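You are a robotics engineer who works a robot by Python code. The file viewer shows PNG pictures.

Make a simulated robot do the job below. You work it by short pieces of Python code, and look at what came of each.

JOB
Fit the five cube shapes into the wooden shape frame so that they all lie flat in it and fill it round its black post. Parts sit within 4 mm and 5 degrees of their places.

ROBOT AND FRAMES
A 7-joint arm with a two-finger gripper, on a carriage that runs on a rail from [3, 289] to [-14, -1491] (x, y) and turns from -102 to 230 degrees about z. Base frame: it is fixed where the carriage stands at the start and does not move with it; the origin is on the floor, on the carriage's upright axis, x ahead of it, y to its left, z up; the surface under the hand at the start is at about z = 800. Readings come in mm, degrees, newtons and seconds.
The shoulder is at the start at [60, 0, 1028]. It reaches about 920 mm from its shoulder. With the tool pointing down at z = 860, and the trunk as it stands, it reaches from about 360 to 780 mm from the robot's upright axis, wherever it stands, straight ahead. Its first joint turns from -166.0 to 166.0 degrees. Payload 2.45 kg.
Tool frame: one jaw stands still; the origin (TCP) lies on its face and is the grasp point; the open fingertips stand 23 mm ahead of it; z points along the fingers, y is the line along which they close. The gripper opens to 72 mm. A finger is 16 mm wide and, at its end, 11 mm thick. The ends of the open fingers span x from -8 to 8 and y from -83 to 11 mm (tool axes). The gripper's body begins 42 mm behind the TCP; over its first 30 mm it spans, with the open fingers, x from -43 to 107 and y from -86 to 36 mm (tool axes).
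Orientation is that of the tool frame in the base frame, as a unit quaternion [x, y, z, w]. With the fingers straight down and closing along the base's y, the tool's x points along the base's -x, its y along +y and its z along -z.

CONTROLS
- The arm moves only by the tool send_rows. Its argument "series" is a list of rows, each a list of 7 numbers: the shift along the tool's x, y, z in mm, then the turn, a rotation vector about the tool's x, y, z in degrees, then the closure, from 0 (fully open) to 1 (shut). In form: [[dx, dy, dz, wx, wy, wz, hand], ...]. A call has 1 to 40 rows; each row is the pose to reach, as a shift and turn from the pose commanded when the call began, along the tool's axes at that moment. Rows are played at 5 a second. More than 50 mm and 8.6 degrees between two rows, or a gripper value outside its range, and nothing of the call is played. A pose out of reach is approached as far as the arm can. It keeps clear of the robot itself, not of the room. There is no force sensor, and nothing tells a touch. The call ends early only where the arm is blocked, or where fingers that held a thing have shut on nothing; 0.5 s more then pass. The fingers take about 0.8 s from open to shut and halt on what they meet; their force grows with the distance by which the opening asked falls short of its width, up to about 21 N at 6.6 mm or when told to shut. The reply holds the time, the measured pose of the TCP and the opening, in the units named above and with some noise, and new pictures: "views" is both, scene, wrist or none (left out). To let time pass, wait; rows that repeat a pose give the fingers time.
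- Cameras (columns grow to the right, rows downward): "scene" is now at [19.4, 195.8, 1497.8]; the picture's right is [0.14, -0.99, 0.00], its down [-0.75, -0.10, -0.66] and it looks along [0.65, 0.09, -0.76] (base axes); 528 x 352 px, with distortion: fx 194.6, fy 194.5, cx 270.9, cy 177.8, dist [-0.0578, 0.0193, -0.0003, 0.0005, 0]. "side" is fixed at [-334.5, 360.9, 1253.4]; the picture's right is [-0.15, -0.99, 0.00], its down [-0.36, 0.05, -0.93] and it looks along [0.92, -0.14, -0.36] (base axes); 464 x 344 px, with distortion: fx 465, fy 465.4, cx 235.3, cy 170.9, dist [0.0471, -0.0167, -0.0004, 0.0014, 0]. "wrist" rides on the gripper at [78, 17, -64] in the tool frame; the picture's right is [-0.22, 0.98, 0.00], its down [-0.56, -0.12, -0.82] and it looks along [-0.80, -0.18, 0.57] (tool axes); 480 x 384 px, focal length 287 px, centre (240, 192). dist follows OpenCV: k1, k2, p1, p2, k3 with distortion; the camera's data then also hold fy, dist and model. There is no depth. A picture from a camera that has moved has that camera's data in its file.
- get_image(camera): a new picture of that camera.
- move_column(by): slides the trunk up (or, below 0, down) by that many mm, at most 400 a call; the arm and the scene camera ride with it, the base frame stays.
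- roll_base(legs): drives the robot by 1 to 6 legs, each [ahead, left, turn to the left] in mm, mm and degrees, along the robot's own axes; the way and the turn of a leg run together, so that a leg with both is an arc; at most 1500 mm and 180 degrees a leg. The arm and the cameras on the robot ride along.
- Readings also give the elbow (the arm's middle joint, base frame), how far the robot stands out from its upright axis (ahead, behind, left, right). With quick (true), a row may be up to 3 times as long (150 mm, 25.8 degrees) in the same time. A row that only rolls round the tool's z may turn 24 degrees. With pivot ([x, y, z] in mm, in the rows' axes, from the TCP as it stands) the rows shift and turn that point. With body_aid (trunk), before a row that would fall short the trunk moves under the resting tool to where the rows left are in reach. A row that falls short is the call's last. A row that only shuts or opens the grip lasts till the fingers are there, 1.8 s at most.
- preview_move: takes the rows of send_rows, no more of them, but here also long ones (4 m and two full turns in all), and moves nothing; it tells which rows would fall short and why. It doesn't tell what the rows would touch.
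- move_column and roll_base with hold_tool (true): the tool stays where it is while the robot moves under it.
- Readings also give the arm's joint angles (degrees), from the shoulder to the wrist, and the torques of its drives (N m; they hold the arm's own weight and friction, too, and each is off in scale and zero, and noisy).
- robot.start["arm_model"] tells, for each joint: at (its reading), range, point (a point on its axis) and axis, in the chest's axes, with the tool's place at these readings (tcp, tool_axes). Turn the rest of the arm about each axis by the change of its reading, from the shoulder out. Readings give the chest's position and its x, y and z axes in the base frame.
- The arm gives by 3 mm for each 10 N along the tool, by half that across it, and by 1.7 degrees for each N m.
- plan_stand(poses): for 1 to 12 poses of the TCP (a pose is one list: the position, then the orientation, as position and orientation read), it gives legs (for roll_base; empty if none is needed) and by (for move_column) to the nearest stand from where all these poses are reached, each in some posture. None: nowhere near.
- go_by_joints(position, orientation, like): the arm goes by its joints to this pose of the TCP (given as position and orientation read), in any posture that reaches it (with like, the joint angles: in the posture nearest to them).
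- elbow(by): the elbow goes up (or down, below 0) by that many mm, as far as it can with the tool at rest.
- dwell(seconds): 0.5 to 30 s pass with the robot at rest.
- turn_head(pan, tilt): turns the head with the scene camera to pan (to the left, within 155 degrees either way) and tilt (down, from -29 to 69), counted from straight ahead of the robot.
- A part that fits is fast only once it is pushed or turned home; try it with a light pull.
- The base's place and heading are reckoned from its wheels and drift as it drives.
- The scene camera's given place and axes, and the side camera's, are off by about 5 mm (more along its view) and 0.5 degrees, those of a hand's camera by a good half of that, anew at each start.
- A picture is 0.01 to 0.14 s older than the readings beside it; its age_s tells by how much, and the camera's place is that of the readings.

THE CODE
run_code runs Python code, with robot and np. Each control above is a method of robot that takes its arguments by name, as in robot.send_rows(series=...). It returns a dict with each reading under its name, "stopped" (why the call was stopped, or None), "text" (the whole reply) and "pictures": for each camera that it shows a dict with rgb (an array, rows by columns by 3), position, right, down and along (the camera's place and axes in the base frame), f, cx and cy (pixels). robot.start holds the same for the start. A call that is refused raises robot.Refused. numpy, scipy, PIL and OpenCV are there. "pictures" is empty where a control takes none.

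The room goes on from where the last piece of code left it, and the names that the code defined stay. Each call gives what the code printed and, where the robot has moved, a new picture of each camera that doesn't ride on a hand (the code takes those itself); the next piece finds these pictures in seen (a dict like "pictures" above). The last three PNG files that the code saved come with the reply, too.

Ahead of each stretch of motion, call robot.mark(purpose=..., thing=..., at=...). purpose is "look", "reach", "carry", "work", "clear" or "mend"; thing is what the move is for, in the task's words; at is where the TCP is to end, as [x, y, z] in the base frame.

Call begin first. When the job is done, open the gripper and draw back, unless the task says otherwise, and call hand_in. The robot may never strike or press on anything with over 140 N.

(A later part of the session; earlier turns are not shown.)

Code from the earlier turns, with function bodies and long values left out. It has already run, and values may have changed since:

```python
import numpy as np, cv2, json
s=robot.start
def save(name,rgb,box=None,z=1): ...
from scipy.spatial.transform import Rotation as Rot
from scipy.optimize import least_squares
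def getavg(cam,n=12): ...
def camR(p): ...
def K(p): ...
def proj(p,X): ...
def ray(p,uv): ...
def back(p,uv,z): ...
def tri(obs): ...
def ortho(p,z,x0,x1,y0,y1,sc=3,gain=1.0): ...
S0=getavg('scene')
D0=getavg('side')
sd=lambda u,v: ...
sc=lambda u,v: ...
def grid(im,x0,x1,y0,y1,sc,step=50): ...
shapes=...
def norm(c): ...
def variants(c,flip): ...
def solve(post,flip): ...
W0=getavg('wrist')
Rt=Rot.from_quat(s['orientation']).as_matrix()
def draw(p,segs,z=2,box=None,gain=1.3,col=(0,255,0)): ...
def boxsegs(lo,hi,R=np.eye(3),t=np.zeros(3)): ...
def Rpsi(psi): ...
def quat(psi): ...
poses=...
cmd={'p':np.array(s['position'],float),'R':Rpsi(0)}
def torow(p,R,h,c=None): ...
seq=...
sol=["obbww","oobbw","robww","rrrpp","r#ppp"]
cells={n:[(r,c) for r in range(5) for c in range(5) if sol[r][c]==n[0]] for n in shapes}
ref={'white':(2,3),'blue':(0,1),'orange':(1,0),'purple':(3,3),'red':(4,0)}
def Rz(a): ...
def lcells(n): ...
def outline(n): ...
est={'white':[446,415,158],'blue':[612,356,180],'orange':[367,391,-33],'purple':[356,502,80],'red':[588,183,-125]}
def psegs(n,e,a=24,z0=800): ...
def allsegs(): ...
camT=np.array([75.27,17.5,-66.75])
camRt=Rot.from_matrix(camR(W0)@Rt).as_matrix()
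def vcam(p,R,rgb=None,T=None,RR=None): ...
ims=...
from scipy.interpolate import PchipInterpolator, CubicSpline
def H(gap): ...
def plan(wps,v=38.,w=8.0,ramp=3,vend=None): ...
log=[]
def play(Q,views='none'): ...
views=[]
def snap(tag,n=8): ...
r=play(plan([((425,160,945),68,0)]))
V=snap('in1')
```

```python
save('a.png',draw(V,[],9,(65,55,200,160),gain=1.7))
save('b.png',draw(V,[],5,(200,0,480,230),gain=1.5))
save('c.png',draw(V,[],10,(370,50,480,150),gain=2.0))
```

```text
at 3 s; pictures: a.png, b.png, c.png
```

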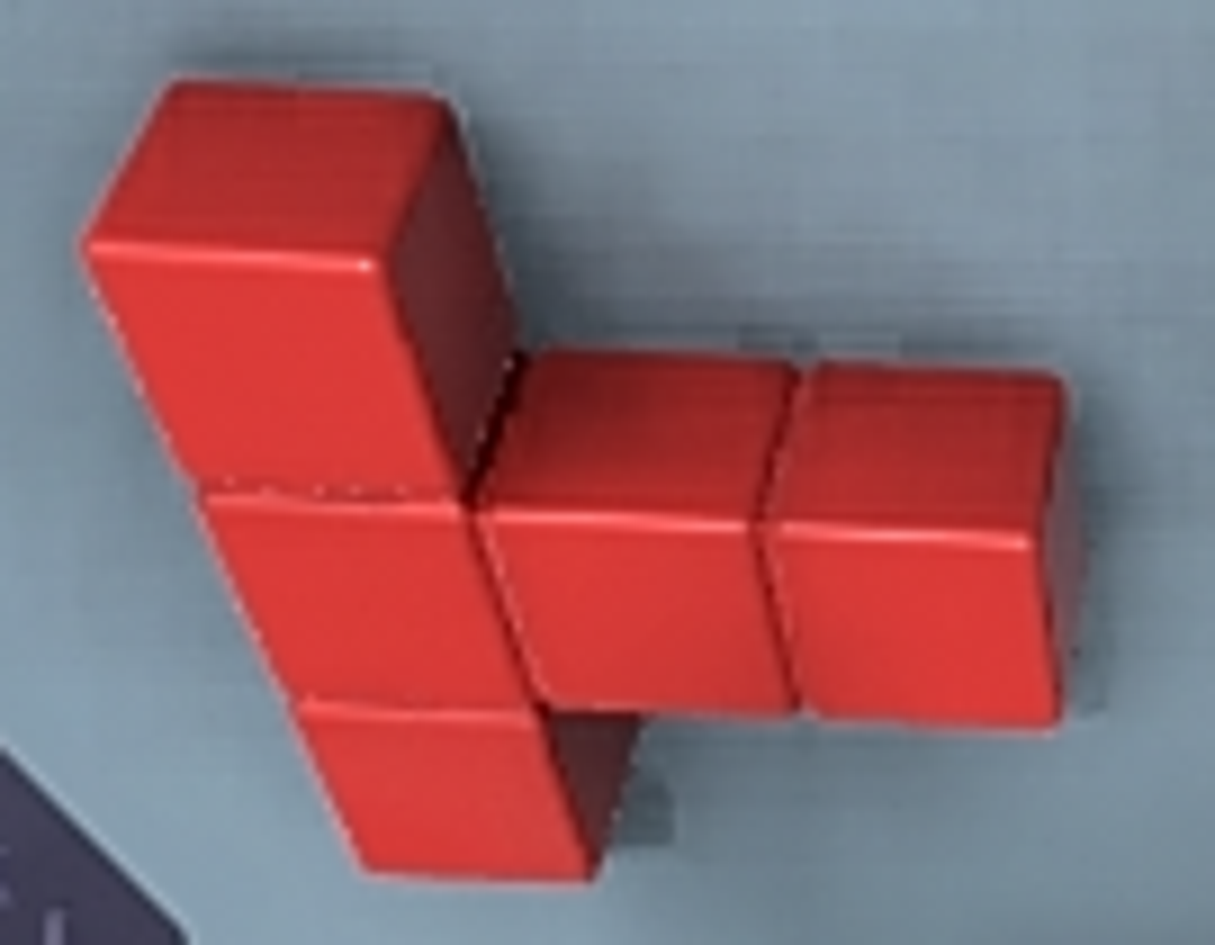

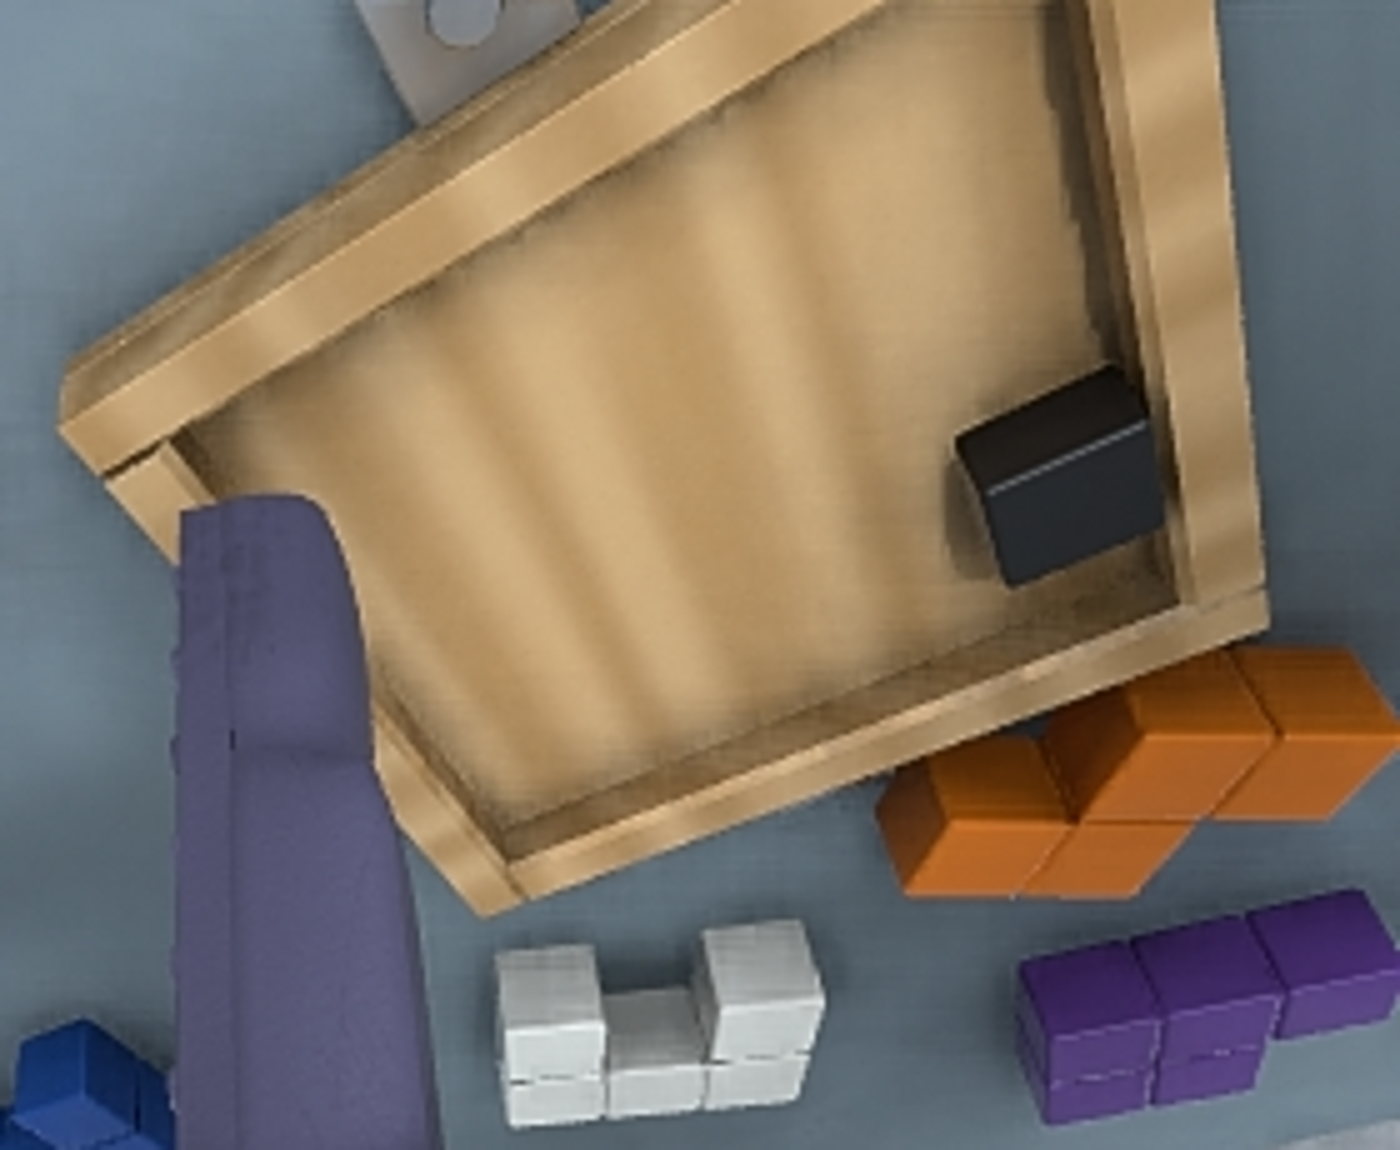

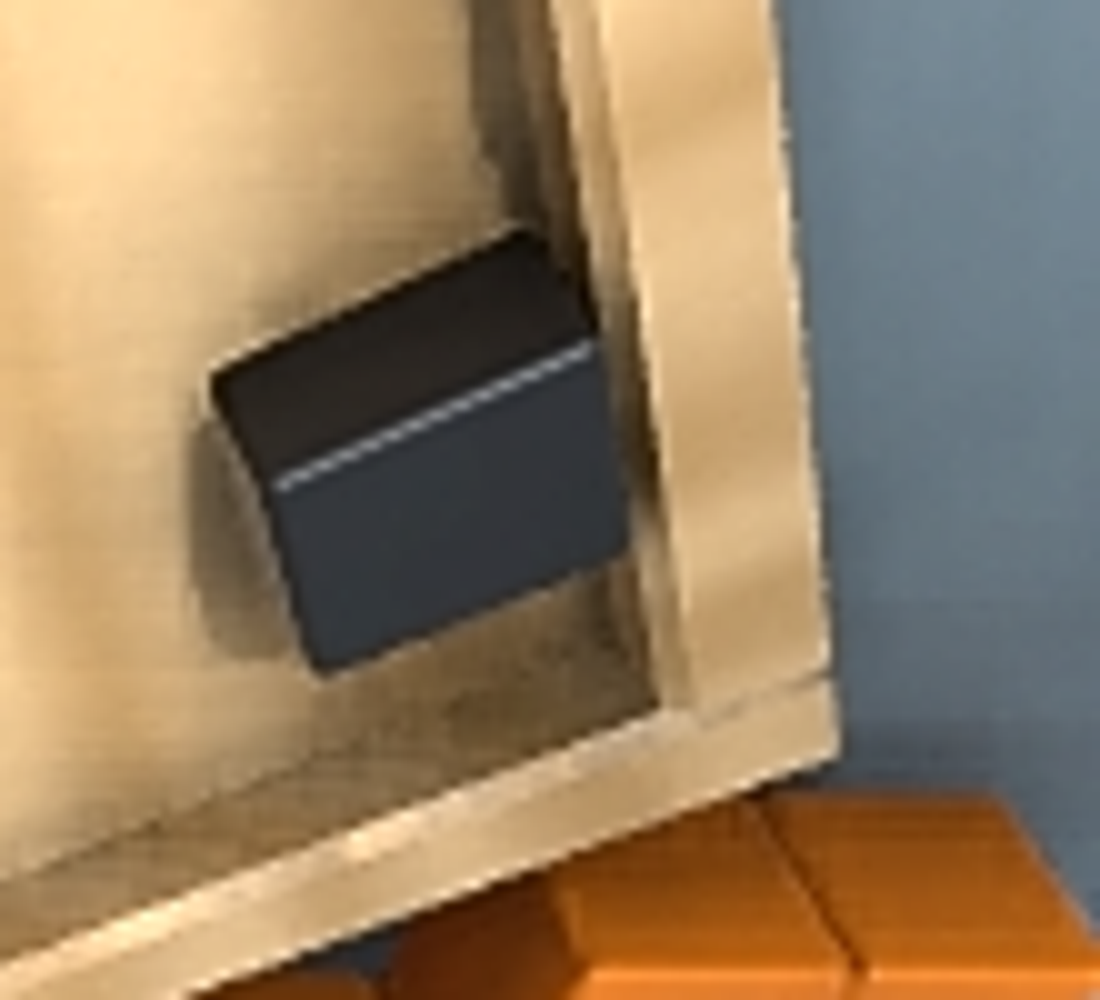

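```python
src=r'''
from scipy.ndimage import map_coordinates, gaussian_filter1d
def rv(v): return Rot.from_rotvec(np.radians(v)).as_matrix()
def vec(P,k,n): return np.array([P.get(f'{k}{i}',0.) for i in range(n)])
def viewcam(P,V):
    """corrected camera: rotation A (world->cam) and position"""
    A=Rot.from_matrix(camR(V)).as_matrix(); c=V['position'].astype(float)
    e=vec(P,'v_'+V['tag']+'_',6)
    if 'tp' in V:
        h=vec(P,'he',6); Rt_=A.T@camRt
        c=c+Rt_@h[:3]; A=A@(Rt_@rv(h[3:])@Rt_.T).T
    A=A@rv(e[3:]).T; c=c+e[:3]
    q=dict(V); q.update(position=c,right=A[0],down=A[1],along=A[2])
    if 'tp' in V: q.update(cx=239.5,cy=191.5)
    return q
def toolpose(P,V):
    """tool pose that goes with the corrected camera"""
    q=viewcam(P,V); h=vec(P,'he',6)
    R=camR(q).T@camRt@rv(h[3:]).T
    return q['position']-R@(camT+h[:3]),R
def objpose(P,o,V=None):
    e=vec(P,o+'_',6)
    R=rv([e[4],e[5],0])@Rz(e[2]); n,k=o.split('.')
    if k[0]=='h':   # held: in the tool frame turned upright
        p,Rt_=toolpose(P,V); U=Rt_@np.diag([-1.,1,-1])
        return U@R,p+U@np.array([e[0],e[1],e[3]])
    return R,np.array([e[0],e[1],e[3]+(P['zt'] if k[0]=='t' else P['zt']+P['hf'])])
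EZ=np.array([0,0,1.])
def prism(poly,z0,z1,rho,wi=.35):
    E=[];n=len(poly)
    d=np.roll(poly,-1,0)-poly; d/=np.linalg.norm(d,axis=1)[:,None]; N=np.c_[d[:,1],-d[:,0],np.zeros(n)]
    for i in range(n):
        a,b=poly[i],poly[(i+1)%n]
        E.append(np.r_[a,z1,b,z1,N[i],EZ,rho,wi]);E.append(np.r_[a,z0,b,z0,N[i],-EZ,rho,wi]);E.append(np.r_[a,z0,a,z1,N[i-1],N[i],rho,wi if d[i-1,0]*d[i,1]-d[i-1,1]*d[i,0]>0 else -1])
    return E
OUT={n:outline(n) for n in shapes}
def ppoly(P,n):
    o=OUT[n]; d=np.roll(o,-1,0)-o; d=d/np.linalg.norm(d,axis=1)[:,None]; N=np.c_[d[:,1],-d[:,0]]
    return o*P['a']-(N+np.roll(N,1,0))*P['ins']
SQ=np.array([[-1,-1],[1,-1],[1,1],[-1,1.]])
def geom(P,o,V):
    """edges (world) and occluding boxes"""
    if o=='frame':
        R=Rz(P['fa']);t=np.array([P['fx'],P['fy'],P['zt']]);Lo,Li,hr,hf,ch=P['Lo'],P['Li'],P['hr'],P['hf'],P['ch']
        E=prism(SQ*Lo,0,hr,P['rf'])+prism(SQ*P['pw']+[P['px'],P['py']],hf,P['hp'],P['rp'],0)
        for i in range(4):
            a,b=SQ[i]*Li,SQ[(i+1)%4]*Li; n=np.r_[-(a+b)/np.linalg.norm(a+b),0]; m=(n+EZ)/2**.5
            E.append(np.r_[a,hr-P['cz'],b,hr-P['cz'],n,m,0,.8])
            E.append(np.r_[a-n[:2]*ch,hr,b-n[:2]*ch,hr,m,EZ,0,0])
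        pw=P['pw']-.4
        Bx=[((-Lo+.4,-Lo+.4,0),(Lo-.4,-Li-ch,hr-.4)),((-Lo+.4,Li+ch,0),(Lo-.4,Lo-.4,hr-.4)),((-Lo+.4,-Lo+.4,0),(-Li-ch,Lo-.4,hr-.4)),((Li+ch,-Lo+.4,0),(Lo-.4,Lo-.4,hr-.4)),
            ((-Lo+.4,-Lo+.4,0),(Lo-.4,-Li-.2,hr-ch-.3)),((-Lo+.4,Li+.2,0),(Lo-.4,Lo-.4,hr-ch-.3)),((-Lo+.4,-Lo+.4,0),(-Li-.2,Lo-.4,hr-ch-.3)),((Li+.2,-Lo+.4,0),(Lo-.4,Lo-.4,hr-ch-.3)),
            ((P['px']-pw,P['py']-pw,0),(P['px']+pw,P['py']+pw,P['hp']-.4))]
    else:
        n=o.split('.')[0];R,t=objpose(P,o,V);a=P['a']
        E=prism(ppoly(P,n),0,P['hc'],P['rho']); w=a/2-P['ins']-.3; L=lcells(n)
        Bx=[((x*a-w,y*a-w,.3),(X*a+w,Y*a+w,P['hc']-.3)) for x,y in L for X,Y in L if (X-x,Y-y) in((1,0),(0,1))]
    E=np.array(E)
    for i in range(4):E[:,3*i:3*i+3]=E[:,3*i:3*i+3]@R.T+(t if i<2 else 0)
    return E,[(R,t,np.array(l),np.array(h)) for l,h in Bx]
def epts(E,idx,u,c,sil):
    e=E[idx];X=e[:,:3]+(e[:,3:6]-e[:,:3])*u[:,None];d=e[:,3:6]-e[:,:3];d/=np.linalg.norm(d,axis=1)[:,None]
    b=e[:,6:9]+e[:,9:12];rho=e[:,12:13];ax=X-b*rho
    m=np.cross(d,ax-c);m/=np.linalg.norm(m,axis=1)[:,None];m*=np.sign((m*b).sum(1))[:,None]
    return ax+rho*np.where(sil[:,None],m,b/np.linalg.norm(b,axis=1)[:,None]),d
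def hidden(X,c,boxes):
    h=np.zeros(len(X),bool)
    for R,t,lo,hi in boxes:
        o=(c-t)@R;d=(X-c)@R;d=np.where(np.abs(d)<1e-9,1e-9,d)
        t0=(lo-o)/d;t1=(hi-o)/d;a=np.minimum(t0,t1).max(1);b=np.maximum(t0,t1).min(1)
        h|=(a<b)&(b>0)&(a<1-1.5/np.linalg.norm(d,axis=1))
    return h
def gripboxes(P,V):
    if 'tp' not in V:return []
    p,R=toolpose(P,V);g=V['gap']
    return [(R,p,np.array(l),np.array(h)) for l,h in [((-10,-1,-45),(10,13.5,24.5)),((-11,-1,-45),(11,17,4)),((-10,-g-15,-45),(10,-g+.5,24.5)),((-11,-g-19,-45),(11,-g+.5,4))]]
def samples(P,V,o,step=3.):
    q=viewcam(P,V);c=q['position'];E,_=geom(P,o,V)
    boxes=sum([geom(P,k,V)[1] for k in V['objs']],[])+gripboxes(P,V)
    I=[];U=[];S=[];Wt=[]
    for i,e in enumerate(E):
        if e[13]<0:continue
        L=np.linalg.norm(e[3:6]-e[:3]);m=(e[:3]+e[3:6])/2;v=(c-m);dist=np.linalg.norm(v);v/=dist
        f1,f2=e[6:9]@v,e[9:12]@v
        if max(f1,f2)<.03:continue
        sil=min(f1,f2)<0
        if not sil and (e[13]==0 or min(f1,f2)<.12):continue
        n=int(np.clip(np.linalg.norm(np.cross(e[3:6]-e[:3],v))*q['f']/dist/step,2,60))
        u=np.linspace(1.8/L,1-1.8/L,n);I+=[i]*n;U+=list(u);S+=[sil]*n;Wt+=[(1. if e[12]>0 else .3) if sil else e[13]]*n
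    I,U,S,Wt=map(np.array,(I,U,S,Wt))
    X,d=epts(E,I,U,c,S);ok=((X-c)@q['along']>15)
    uv=proj(q,X);tg=proj(q,X+d*.2)-uv;tg/=np.linalg.norm(tg,axis=1)[:,None];nr=np.c_[tg[:,1],-tg[:,0]]
    Hh,Ww=V['rgb'].shape[:2]
    ok&=(uv[:,0]>3)&(uv[:,0]<Ww-4)&(uv[:,1]>3)&(uv[:,1]<Hh-4)&~hidden(X,c,boxes)
    if 'tp' in V: ok&=~((uv[:,0]<385)&(uv[:,1]>280-uv[:,0]*.085))
    return dict(I=I[ok],U=U[ok],S=S[ok],W=Wt[ok],uv=uv[ok],n=nr[ok])
def match(P,V,o,rng):
    m=samples(P,V,o)
    if len(m['I'])==0:return None
    ts=np.arange(-rng-2,rng+2.01,.25);tg=np.c_[-m['n'][:,1],m['n'][:,0]];pr=0
    for k in(-1,0,1):
        xy=m['uv'][:,None]+m['n'][:,None]*ts[None,:,None]+tg[:,None]*k
        pr=pr+np.stack([map_coordinates(V['rgb'][...,ch],[xy[...,1],xy[...,0]],order=1,mode='nearest') for ch in range(3)],-1)/3
    g=gaussian_filter1d(pr,2.4,axis=1,order=1)*4;lum=g.mean(-1,keepdims=True)
    G=np.sqrt((lum[...,0]**2)+4*((g-lum)**2).sum(-1))
    pk=(G>=np.roll(G,1,1))&(G>=np.roll(G,-1,1))&(np.abs(ts)<=rng)
    sc_=G*pk*np.exp(-.5*(ts/(rng*.8))**2);j=np.clip(sc_.argmax(1),1,len(ts)-2);ii=np.arange(len(j))
    a,b,c=G[ii,j-1],G[ii,j],G[ii,j+1];off=ts[j]+.25*np.clip(.5*(a-c)/(a-2*b+c-1e-9),-1,1)
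    m['obs']=m['uv']+m['n']*off[:,None];m['W']=m['W']*np.clip(b/10,0,1);m['off']=off
    ok=(sc_.max(1)>0)&(b>2.5)
    return {k:v[ok] for k,v in m.items()} if ok.sum()>2 else None
def fit(P,Vs,free,prior={},rngs=(5,3,2),only=None,verbose=True):
    P=dict(P);free=list(free)
    for k in free:P.setdefault(k,0.)
    for rng in rngs:
        M=[(V,o,match(P,V,o,rng)) for V in Vs for o in V['objs'] if only is None or o in only];M=[m for m in M if m[2]]
        def one(Q,V,o,m):
            q=viewcam(Q,V);X,_=epts(geom(Q,o,V)[0],m['I'],m['U'],q['position'],m['S'])
            return ((proj(q,X)-m['obs'])*m['n']).sum(1)
        def dep(k,V,o):
            if k.startswith('v_'):return k.startswith('v_'+V['tag']+'_')
            if '.' in k:return k.startswith(o+'_')
            return True
        for it in range(3):
            A=np.zeros((len(free),)*2);b=np.zeros(len(free));rs=[]
            for V,o,m in M:
                r=one(P,V,o,m);J=np.zeros((len(r),len(free)));rs.append(r)
                for j,k in enumerate(free):
                    if dep(k,V,o):J[:,j]=(one({**P,k:P[k]+.01},V,o,m)-r)/.01
                w=m['W']**2/(1+(r/(rng*.25))**2)/.8**2*V.get('wt',1)
                A+=J.T@(J*w[:,None]);b-=J.T@(w*r)
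            for j,k in enumerate(free):
                mu,sg=prior.get(k,(P[k],20.));A[j,j]+=1/sg**2;b[j]+=(mu-P[k])/sg**2
            dx=np.linalg.solve(A,b)
            for j,k in enumerate(free):P[k]+=dx[j]
    sg=np.sqrt(np.diag(np.linalg.inv(A)))
    if verbose:
        print(' | '.join(f"{V['tag']}:{o} n{len(r)} {np.median(np.abs(r)):.2f}" for (V,o,m),r in zip(M,rs)))
        print(', '.join(f'{k}={P[k]:.2f}({e:.2f})' for k,e in zip(free,sg)))
    return P
def show(P,V,z=2.6,box=None,gain=1.5):
    im=draw(V,[],z,box,gain);o0=np.array(box[:2]) if box else 0
    for o in V['objs']:
        for uv in samples(P,V,o,2.)['uv']:
            cv2.circle(im,tuple(int(t) for t in ((uv+.5-o0)*z-.5)*16),14,(0,255,0),-1,cv2.LINE_AA,4)
    return im
def keys(o,ix=(0,1,2)): return [f'{o}_{i}' for i in ix]
'''
open('fitlib.py','w').write(src); exec(src)
camT=np.array([77.,17.,-64.9])
P=dict(zt=800.,a=24.,ins=0.2,hc=24.,rho=1.,fx=404.,fy=269.,fa=0.,Lo=74.5,Li=62.5,hr=20.,hf=6.,ch=2.,cz=2.,rf=.8,rp=.8,pw=11.5,px=-48.,py=24.,hp=20.)
for n,e in est.items():
    for i in range(3):P[f'{n}.t_{i}']=float(e[i])
tabs=[n+'.t' for n in shapes]
V['objs']=['frame']+tabs
S0.update(tag='S',objs=V['objs']);D0.update(tag='D',objs=V['objs'])
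save('a.png',show(P,V))
```

```text
at 3 s; pictures: a.png
```

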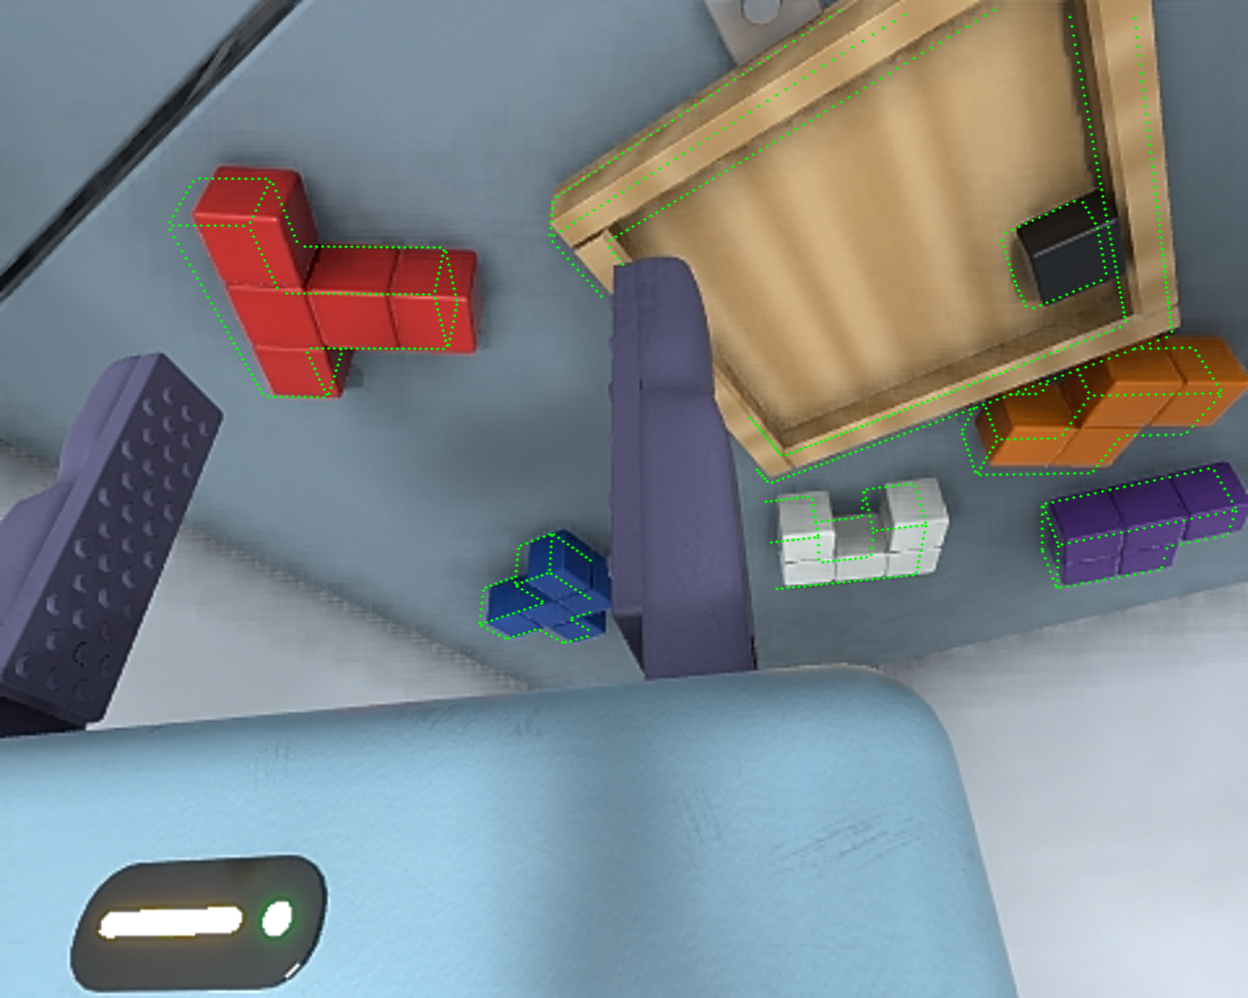

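```python
for o in tabs:P[o+'_0']-=5
P['fx']-=3;P['fy']-=1.5
pk=sum([keys(o) for o in tabs],[])
P=fit(P,[V],pk+['fx','fy','fa'],rngs=(6,4,3))
gk=['a','ins','hc','Lo','Li','hr','hf','pw','px','py','hp']
P=fit(P,[V],pk+['fx','fy','fa']+gk+['v_in1_3','v_in1_4'],rngs=(4,3,2,1.5))
save('a.png',show(P,V)); save('b.png',show(P,V,5,(200,0,480,230)))
```

```text
in1:frame n313 0.51 | in1:blue.t n63 0.43 | in1:red.t n134 0.57 | in1:white.t n79 0.40 | in1:purple.t n64 0.49 | in1:orange.t n78 0.66
blue.t_0=605.50(0.44), blue.t_1=357.77(0.53), blue.t_2=178.41(0.65), red.t_0=582.68(0.15), red.t_1=183.79(0.26), red.t_2=-128.77(0.30), white.t_0=481.53(0.32), white.t_1=397.07(0.48), white.t_2=157.41(0.79), purple.t_0=351.85(0.39), purple.t_1=499.95(0.41), purple.t_2=79.96(0.85), orange.t_0=359.88(0.27), orange.t_1=388.84(0.32), orange.t_2=-33.83(0.63), fx=401.01(0.07), fy=266.27(0.10), fa=-0.25(0.09)
in1:frame n322 0.09 | in1:blue.t n62 0.17 | in1:red.t n149 0.15 | in1:white.t n91 0.20 | in1:purple.t n68 0.17 | in1:orange.t n78 0.22
blue.t_0=602.95(1.41), blue.t_1=356.55(1.48), blue.t_2=179.02(0.62), red.t_0=581.91(0.87), red.t_1=185.47(0.54), red.t_2=-128.50(0.22), white.t_0=482.41(0.73), white.t_1=396.26(1.40), white.t_2=156.68(0.60), purple.t_0=350.66(0.53), purple.t_1=503.15(1.76), purple.t_2=79.76(0.79), orange.t_0=359.25(0.50), orange.t_1=390.50(1.14), orange.t_2=-35.41(0.61), fx=400.50(0.51), fy=268.64(0.65), fa=-0.47(0.09), a=25.10(0.13), ins=0.53(0.14), hc=24.22(0.24), Lo=75.91(0.24), Li=63.53(0.21), hr=17.28(0.45), hf=5.17(11.88), pw=11.66(0.71), px=-50.83(2.03), py=25.29(11.55), hp=20.92(11.01), v_in1_3=0.11(0.11), v_in1_4=0.24(0.13)
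at 3 s; pictures: a.png, b.png
```

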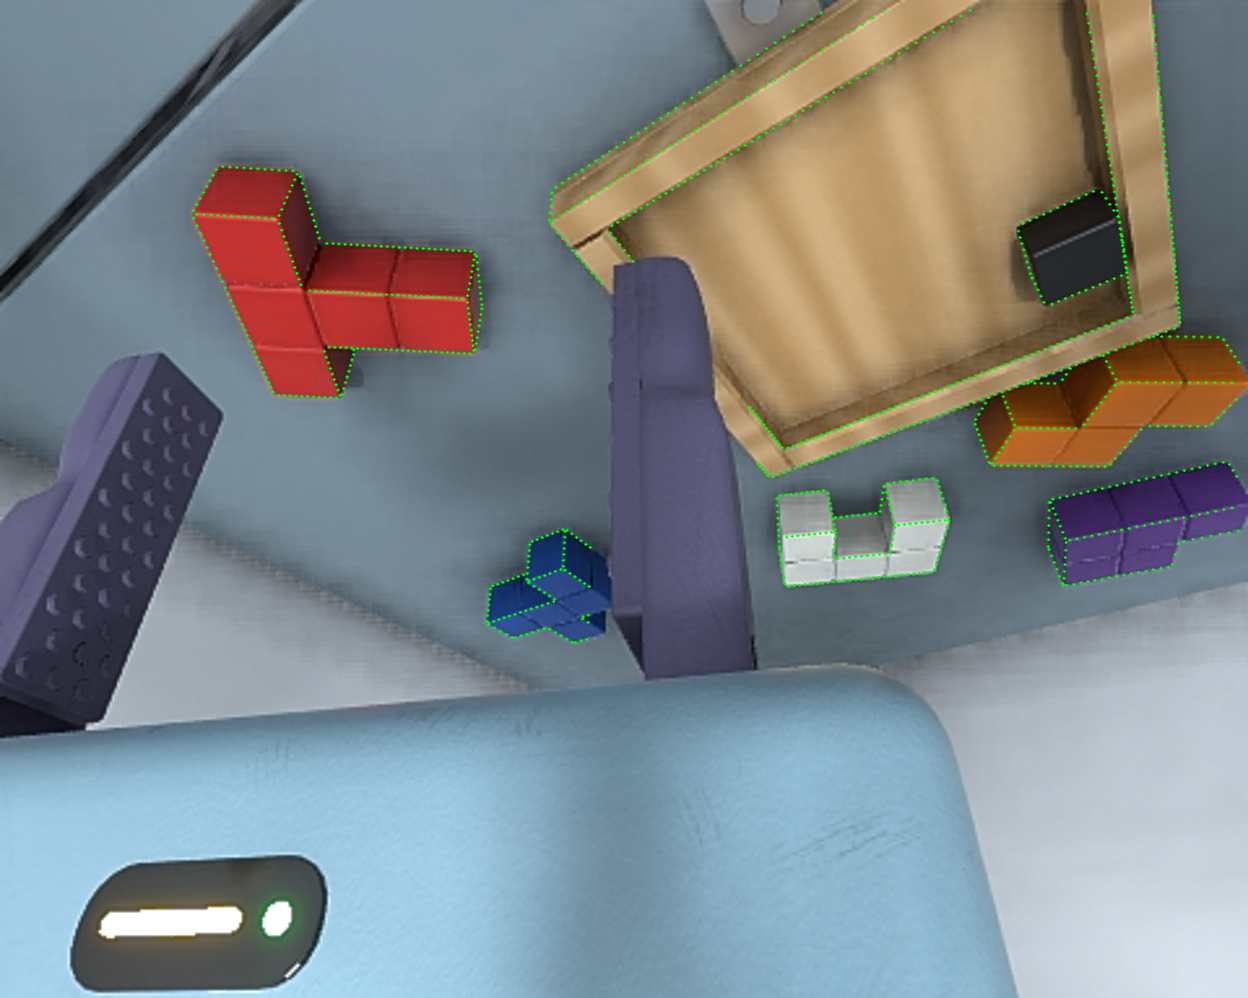

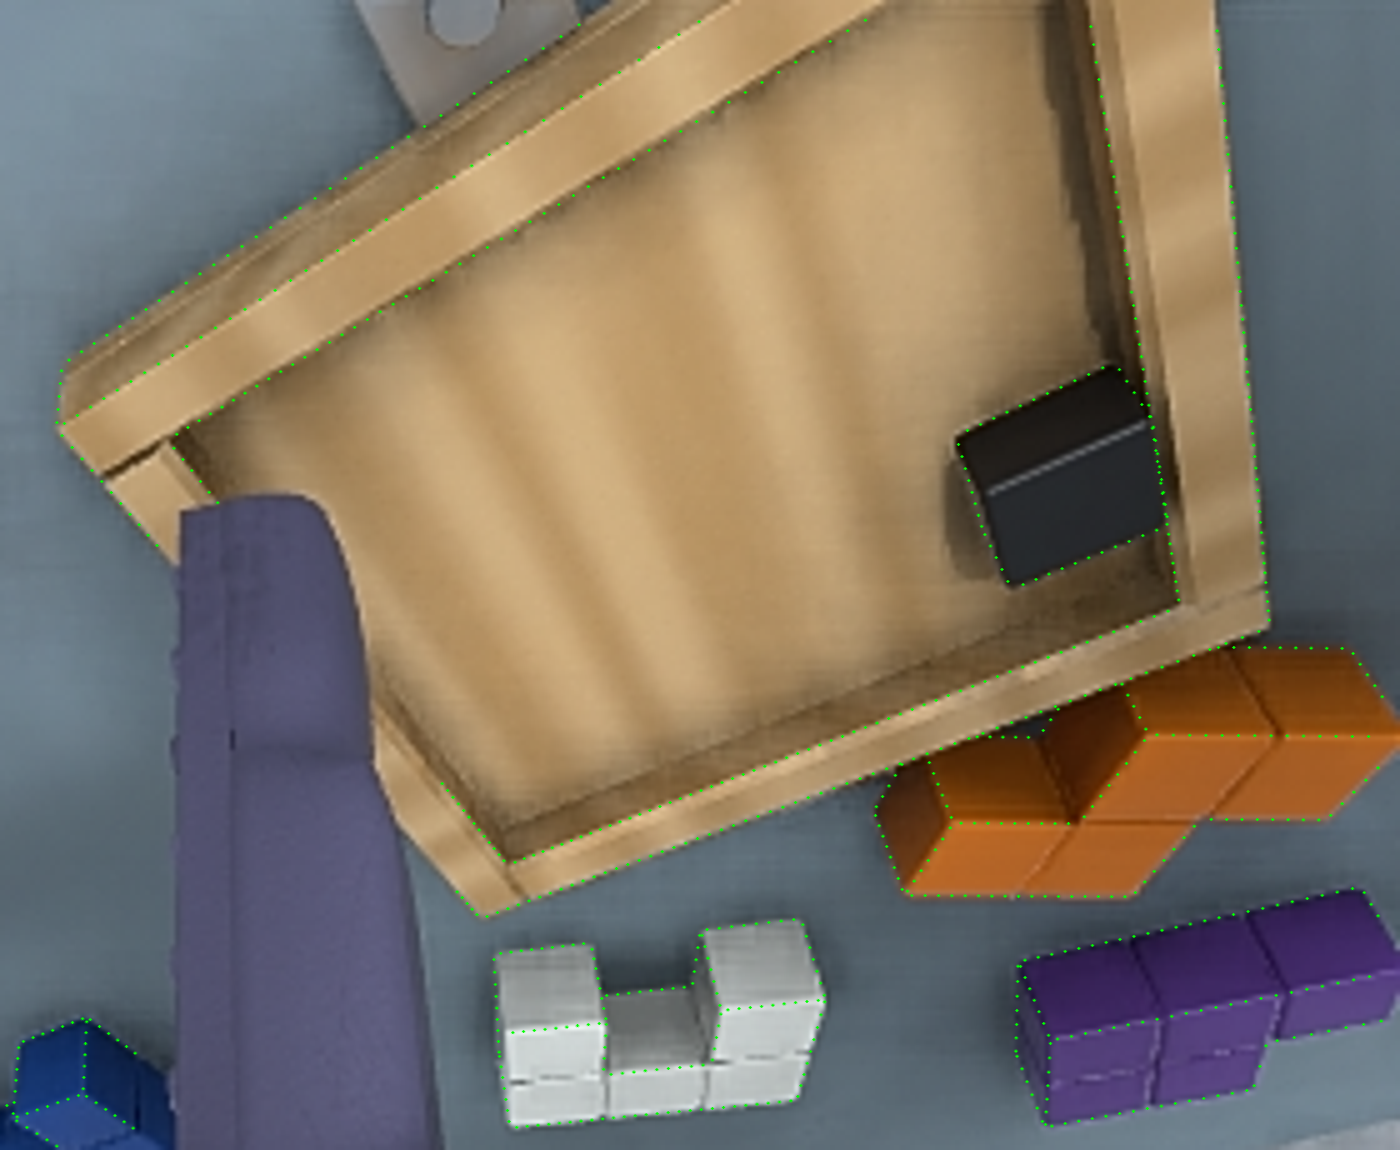

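```python
# grip: yaw of the hand relative to the piece; the fixed finger lies on the face of the reference cell
gpsi={'white':-90,'blue':90,'orange':90,'purple':0,'red':0}
def grasp(P,n,margin=1.5,dx=0.):
    R,t=objpose(P,n+'.t');psi=P[n+'.t_2']+gpsi[n];Rg=Rpsi(psi)
    return t+Rg[:,1]*(12+margin)+Rg[:,0]*dx,psi
g,psi=grasp(P,'white',3);print(g,psi)
hov=g+Rpsi(psi)[:,0]*14+[0,0,62]
r=play(plan([(hov,psi,H(40))]))
V=snap('w0');V['objs']=['frame']+tabs
save('a.png',show(P,V))
```

```text
[468.63498266 402.20170789 800.        ] 66.67638573728473
t 4.9 rows 9 stopped None cmd [463.1 389.3 862. ] 66.68 err [ 1.4 -0.2 -1.2] rot err [-0.35  0.32  0.07] gap 41.4
  joints [-49.0, 48.4, -7.9, 92.7, -3.0, 46.4, -42.1] tq [1.65, -24.63, -1.5, -6.82, 0.08, -0.09, 0.11] chest [0.1, 1.2, 1029.4]
cam in tool [ 77.06  15.94 -65.86] [ 0.01 -0.23  0.11]
at 5 s; pictures: scene, side, a.png
```

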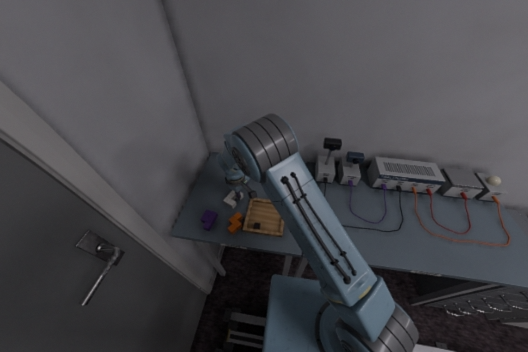

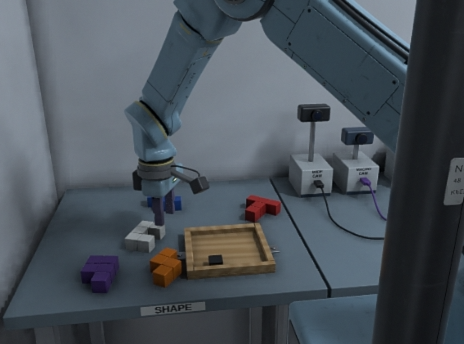

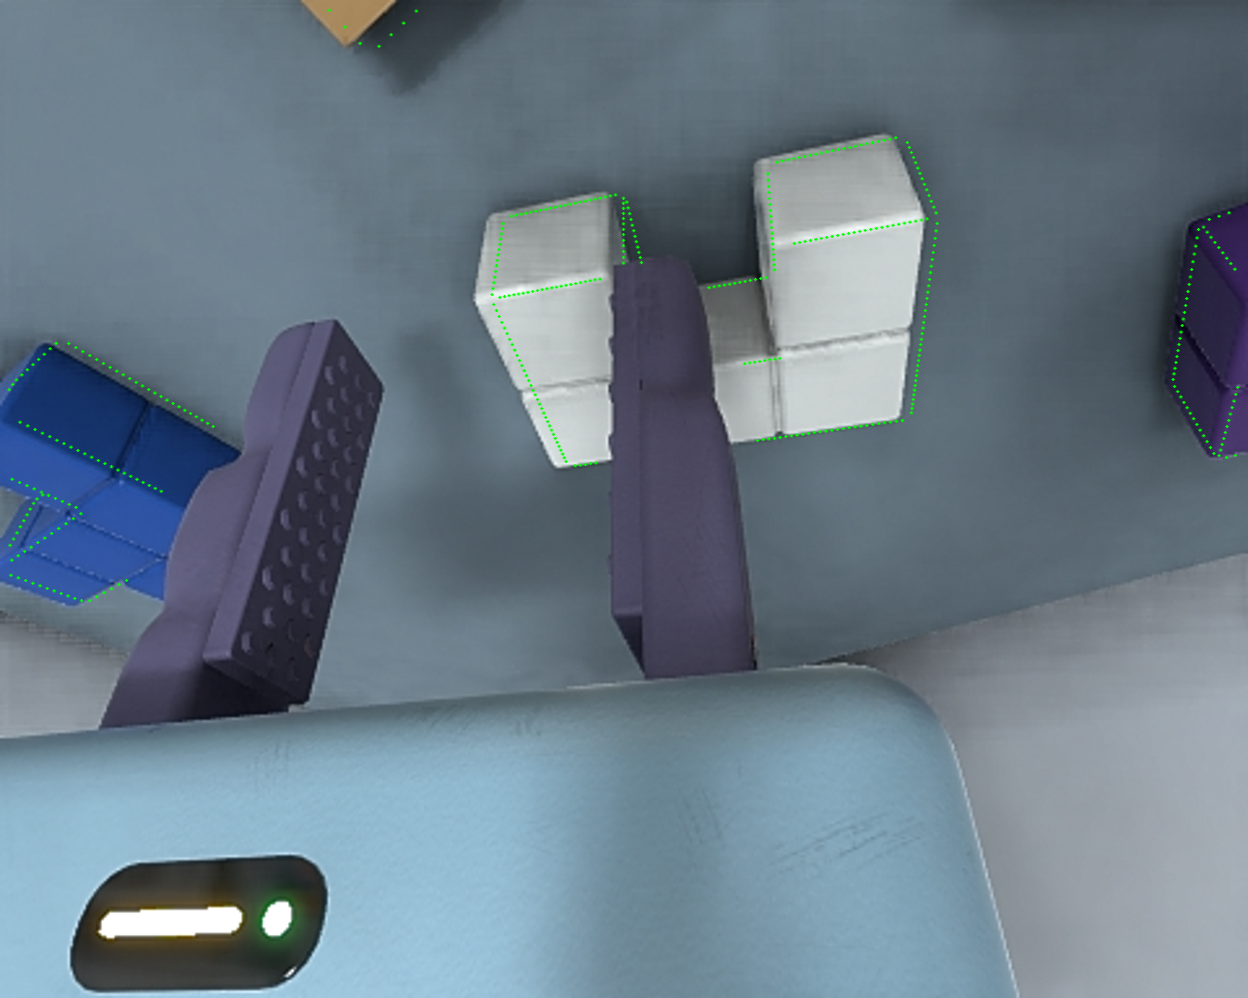

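```python
save('a.png',draw(views[0],[],7,(0,125,110,290),gain=2.2))
save('b.png',draw(views[1],[],6,(65,90,300,285),gain=2.2))
```

```text
at 5 s; pictures: a.png, b.png
```

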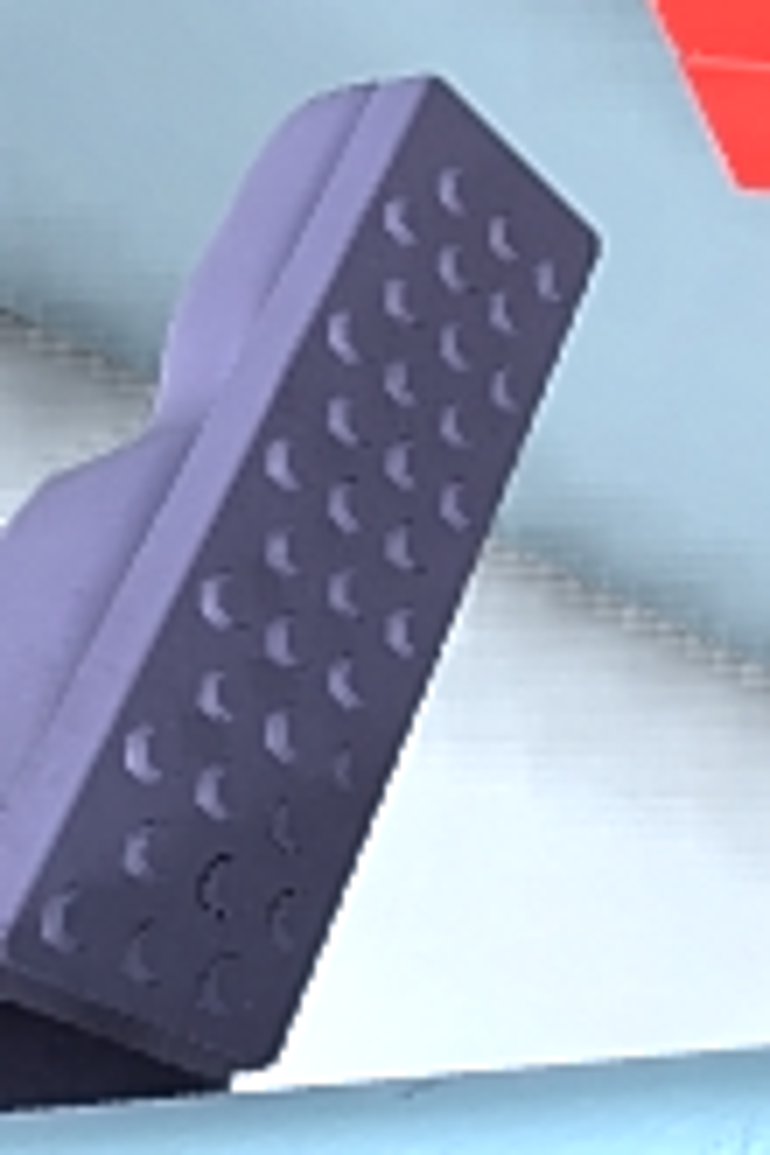

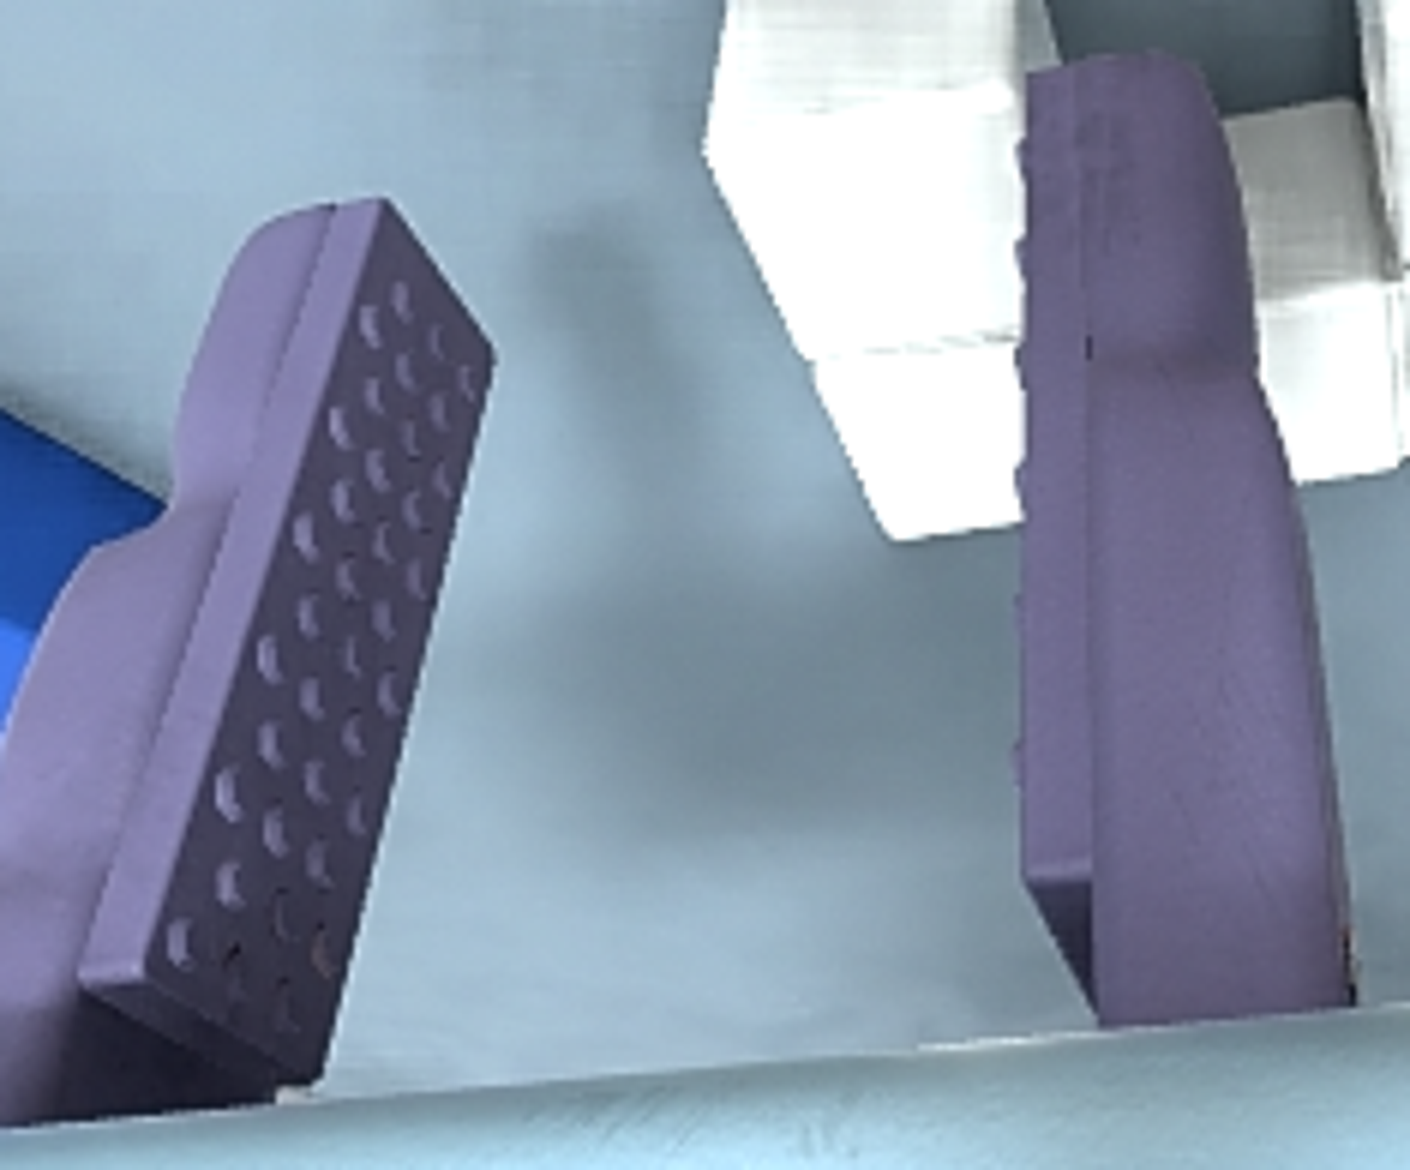

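```python
z0=lambda u,v:(u/7-.5,125+v/7-.5); z1=lambda u,v:(65+u/6-.5,90+v/6-.5)
obsF=[(71.8,1,1,z0(435,70)),(71.8,-1,1,z0(605,240)),(71.8,-1,0,z0(275,1072)),(71.8,1,0,z0(0,950)),
(41.4,1,1,z1(384,194)),(41.4,-1,1,z1(499,354)),(41.4,-1,0,z1(323,1085)),(41.4,1,0,z1(141,980)),(None,1,1,z1(1028,72)),(None,1,0,z1(1022,882))]
def resF(x):
    A=camRt@rv(x[3:6]).T
    q=dict(position=camT+x[:3],right=A[0],down=A[1],along=A[2],f=287.,cx=239.5,cy=191.5)
    r=[]
    for g,sx,tip,uv in obsF:
        X=[sx*x[8],x[7] if g is None else -g-x[7]-x[9 if g>60 else 10],23 if tip else -x[6]]
        r+=list((proj(q,X)[0]-uv)/.35)
    return np.r_[r,x[:3]/2.5,x[3:6]/.4,(x[7]-.5)/.5,(x[8]-8)/.3,x[9:11]/.3]
f=least_squares(resF,np.r_[np.zeros(6),23,.5,8,0,0]);print(np.round(f.x,2),np.round(np.sqrt(np.diag(np.linalg.inv(f.jac.T@f.jac))),2));print(np.round(f.fun,1))
heF=f.x[:6].copy()
prior={}
for i in range(6):P[f'he{i}']=heF[i];prior[f'he{i}']=(heF[i],.5 if i<3 else .2)
def vk(V,sp=1.,sr=.2):
    ks=[f"v_{V['tag']}_{i}" for i in range(6)]
    for i,k in enumerate(ks):prior[k]=(0,sp if i<3 else sr)
    return ks
P.update(px=-50.,py=25.)
prior.update(a=(25,.3),px=(-50,.7),py=(25,.3))
P=fit(P,[views[0]],vk(views[0],5,1),prior,rngs=(6,4,2))
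P=fit(P,[views[1]],vk(views[1],5,1),prior,rngs=(10,6,4,2))
P=fit(P,views,pk+['fx','fy','fa','zt','rho']+gk+vk(views[0])+vk(views[1]),prior,rngs=(3,2,1.5))
save('a.png',show(P,views[1]))
for V in views:
    p,R=toolpose(P,V);print(V['tag'],np.round(p-V['cp'],2),np.round(Rot.from_matrix(R@V['cR'].T).as_rotvec(degrees=True),2))
```

```text
[-3.290e+00 -3.700e-01  6.300e-01 -2.900e-01 -4.100e-01  6.000e-02
  3.147e+01  9.100e-01  7.790e+00  1.000e-01 -3.000e-02] [0.75 0.47 0.91 0.1  0.12 0.16 0.54 0.28 0.09 0.27 0.24]
[ 0.  -0.2  0.4  0.2  0.8 -1.  -0.7  2.5  0.9 -0.2 -0.2  0.  -0.4 -0.2
 -0.5 -2.5 -0.7  0.5  0.5  0.8 -1.3 -0.1  0.3 -0.7 -1.   0.2  0.8 -0.7
  0.3 -0.1]
in1:frame n316 0.12 | in1:blue.t n59 0.18 | in1:red.t n149 0.15 | in1:white.t n91 0.21 | in1:purple.t n67 0.17 | in1:orange.t n78 0.22
v_in1_0=-1.55(0.33), v_in1_1=-2.96(0.17), v_in1_2=0.57(0.21), v_in1_3=-0.36(0.04), v_in1_4=0.12(0.06), v_in1_5=0.07(0.04)
w0:frame n5 0.13 | w0:blue.t n50 0.33 | w0:white.t n178 0.21 | w0:purple.t n45 0.33
v_w0_0=-2.61(0.19), v_w0_1=0.20(0.34), v_w0_2=0.32(0.36), v_w0_3=-0.74(0.17), v_w0_4=0.24(0.08), v_w0_5=0.06(0.05)
in1:frame n317 0.12 | in1:blue.t n60 0.19 | in1:red.t n150 0.15 | in1:white.t n93 0.22 | in1:purple.t n66 0.21 | in1:orange.t n78 0.31 | w0:frame n5 0.02 | w0:blue.t n50 0.29 | w0:white.t n165 0.12 | w0:purple.t n48 0.24
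blue.t_0=603.96(1.36), blue.t_1=357.73(1.17), blue.t_2=178.78(0.34), red.t_0=582.35(1.20), red.t_1=187.41(0.87), red.t_2=-128.67(0.26), white.t_0=484.48(0.94), white.t_1=396.62(1.20), white.t_2=156.44(0.20), purple.t_0=353.95(1.04), purple.t_1=503.43(1.71), purple.t_2=80.02(0.37), orange.t_0=362.27(0.90), orange.t_1=391.05(1.24), orange.t_2=-35.51(0.62), fx=402.89(0.76), fy=270.22(0.79), fa=-0.57(0.16), zt=801.53(1.12), rho=1.60(0.55), a=24.87(0.14), ins=0.33(0.11), hc=24.55(0.41), Lo=75.15(0.38), Li=62.90(0.33), hr=17.48(0.34), hf=5.42(0.64), pw=11.56(0.23), px=-50.30(0.30), py=24.99(0.30), hp=21.01(0.63), v_in1_0=0.34(0.79), v_in1_1=-0.07(0.91), v_in1_2=0.02(0.78), v_in1_3=-0.25(0.07), v_in1_4=0.05(0.08), v_in1_5=-0.06(0.14), v_w0_0=-0.34(0.79), v_w0_1=0.07(0.91), v_w0_2=-0.02(0.78), v_w0_3=-0.16(0.15), v_w0_4=0.06(0.10), v_w0_5=0.01(0.15)
in1 [ 2.91 -0.03 -0.41] [-0.25  0.09 -0.15]
w0 [ 2.19 -0.67 -0.17] [-0.3   0.27 -0.04]
at 5 s; pictures: a.png
```

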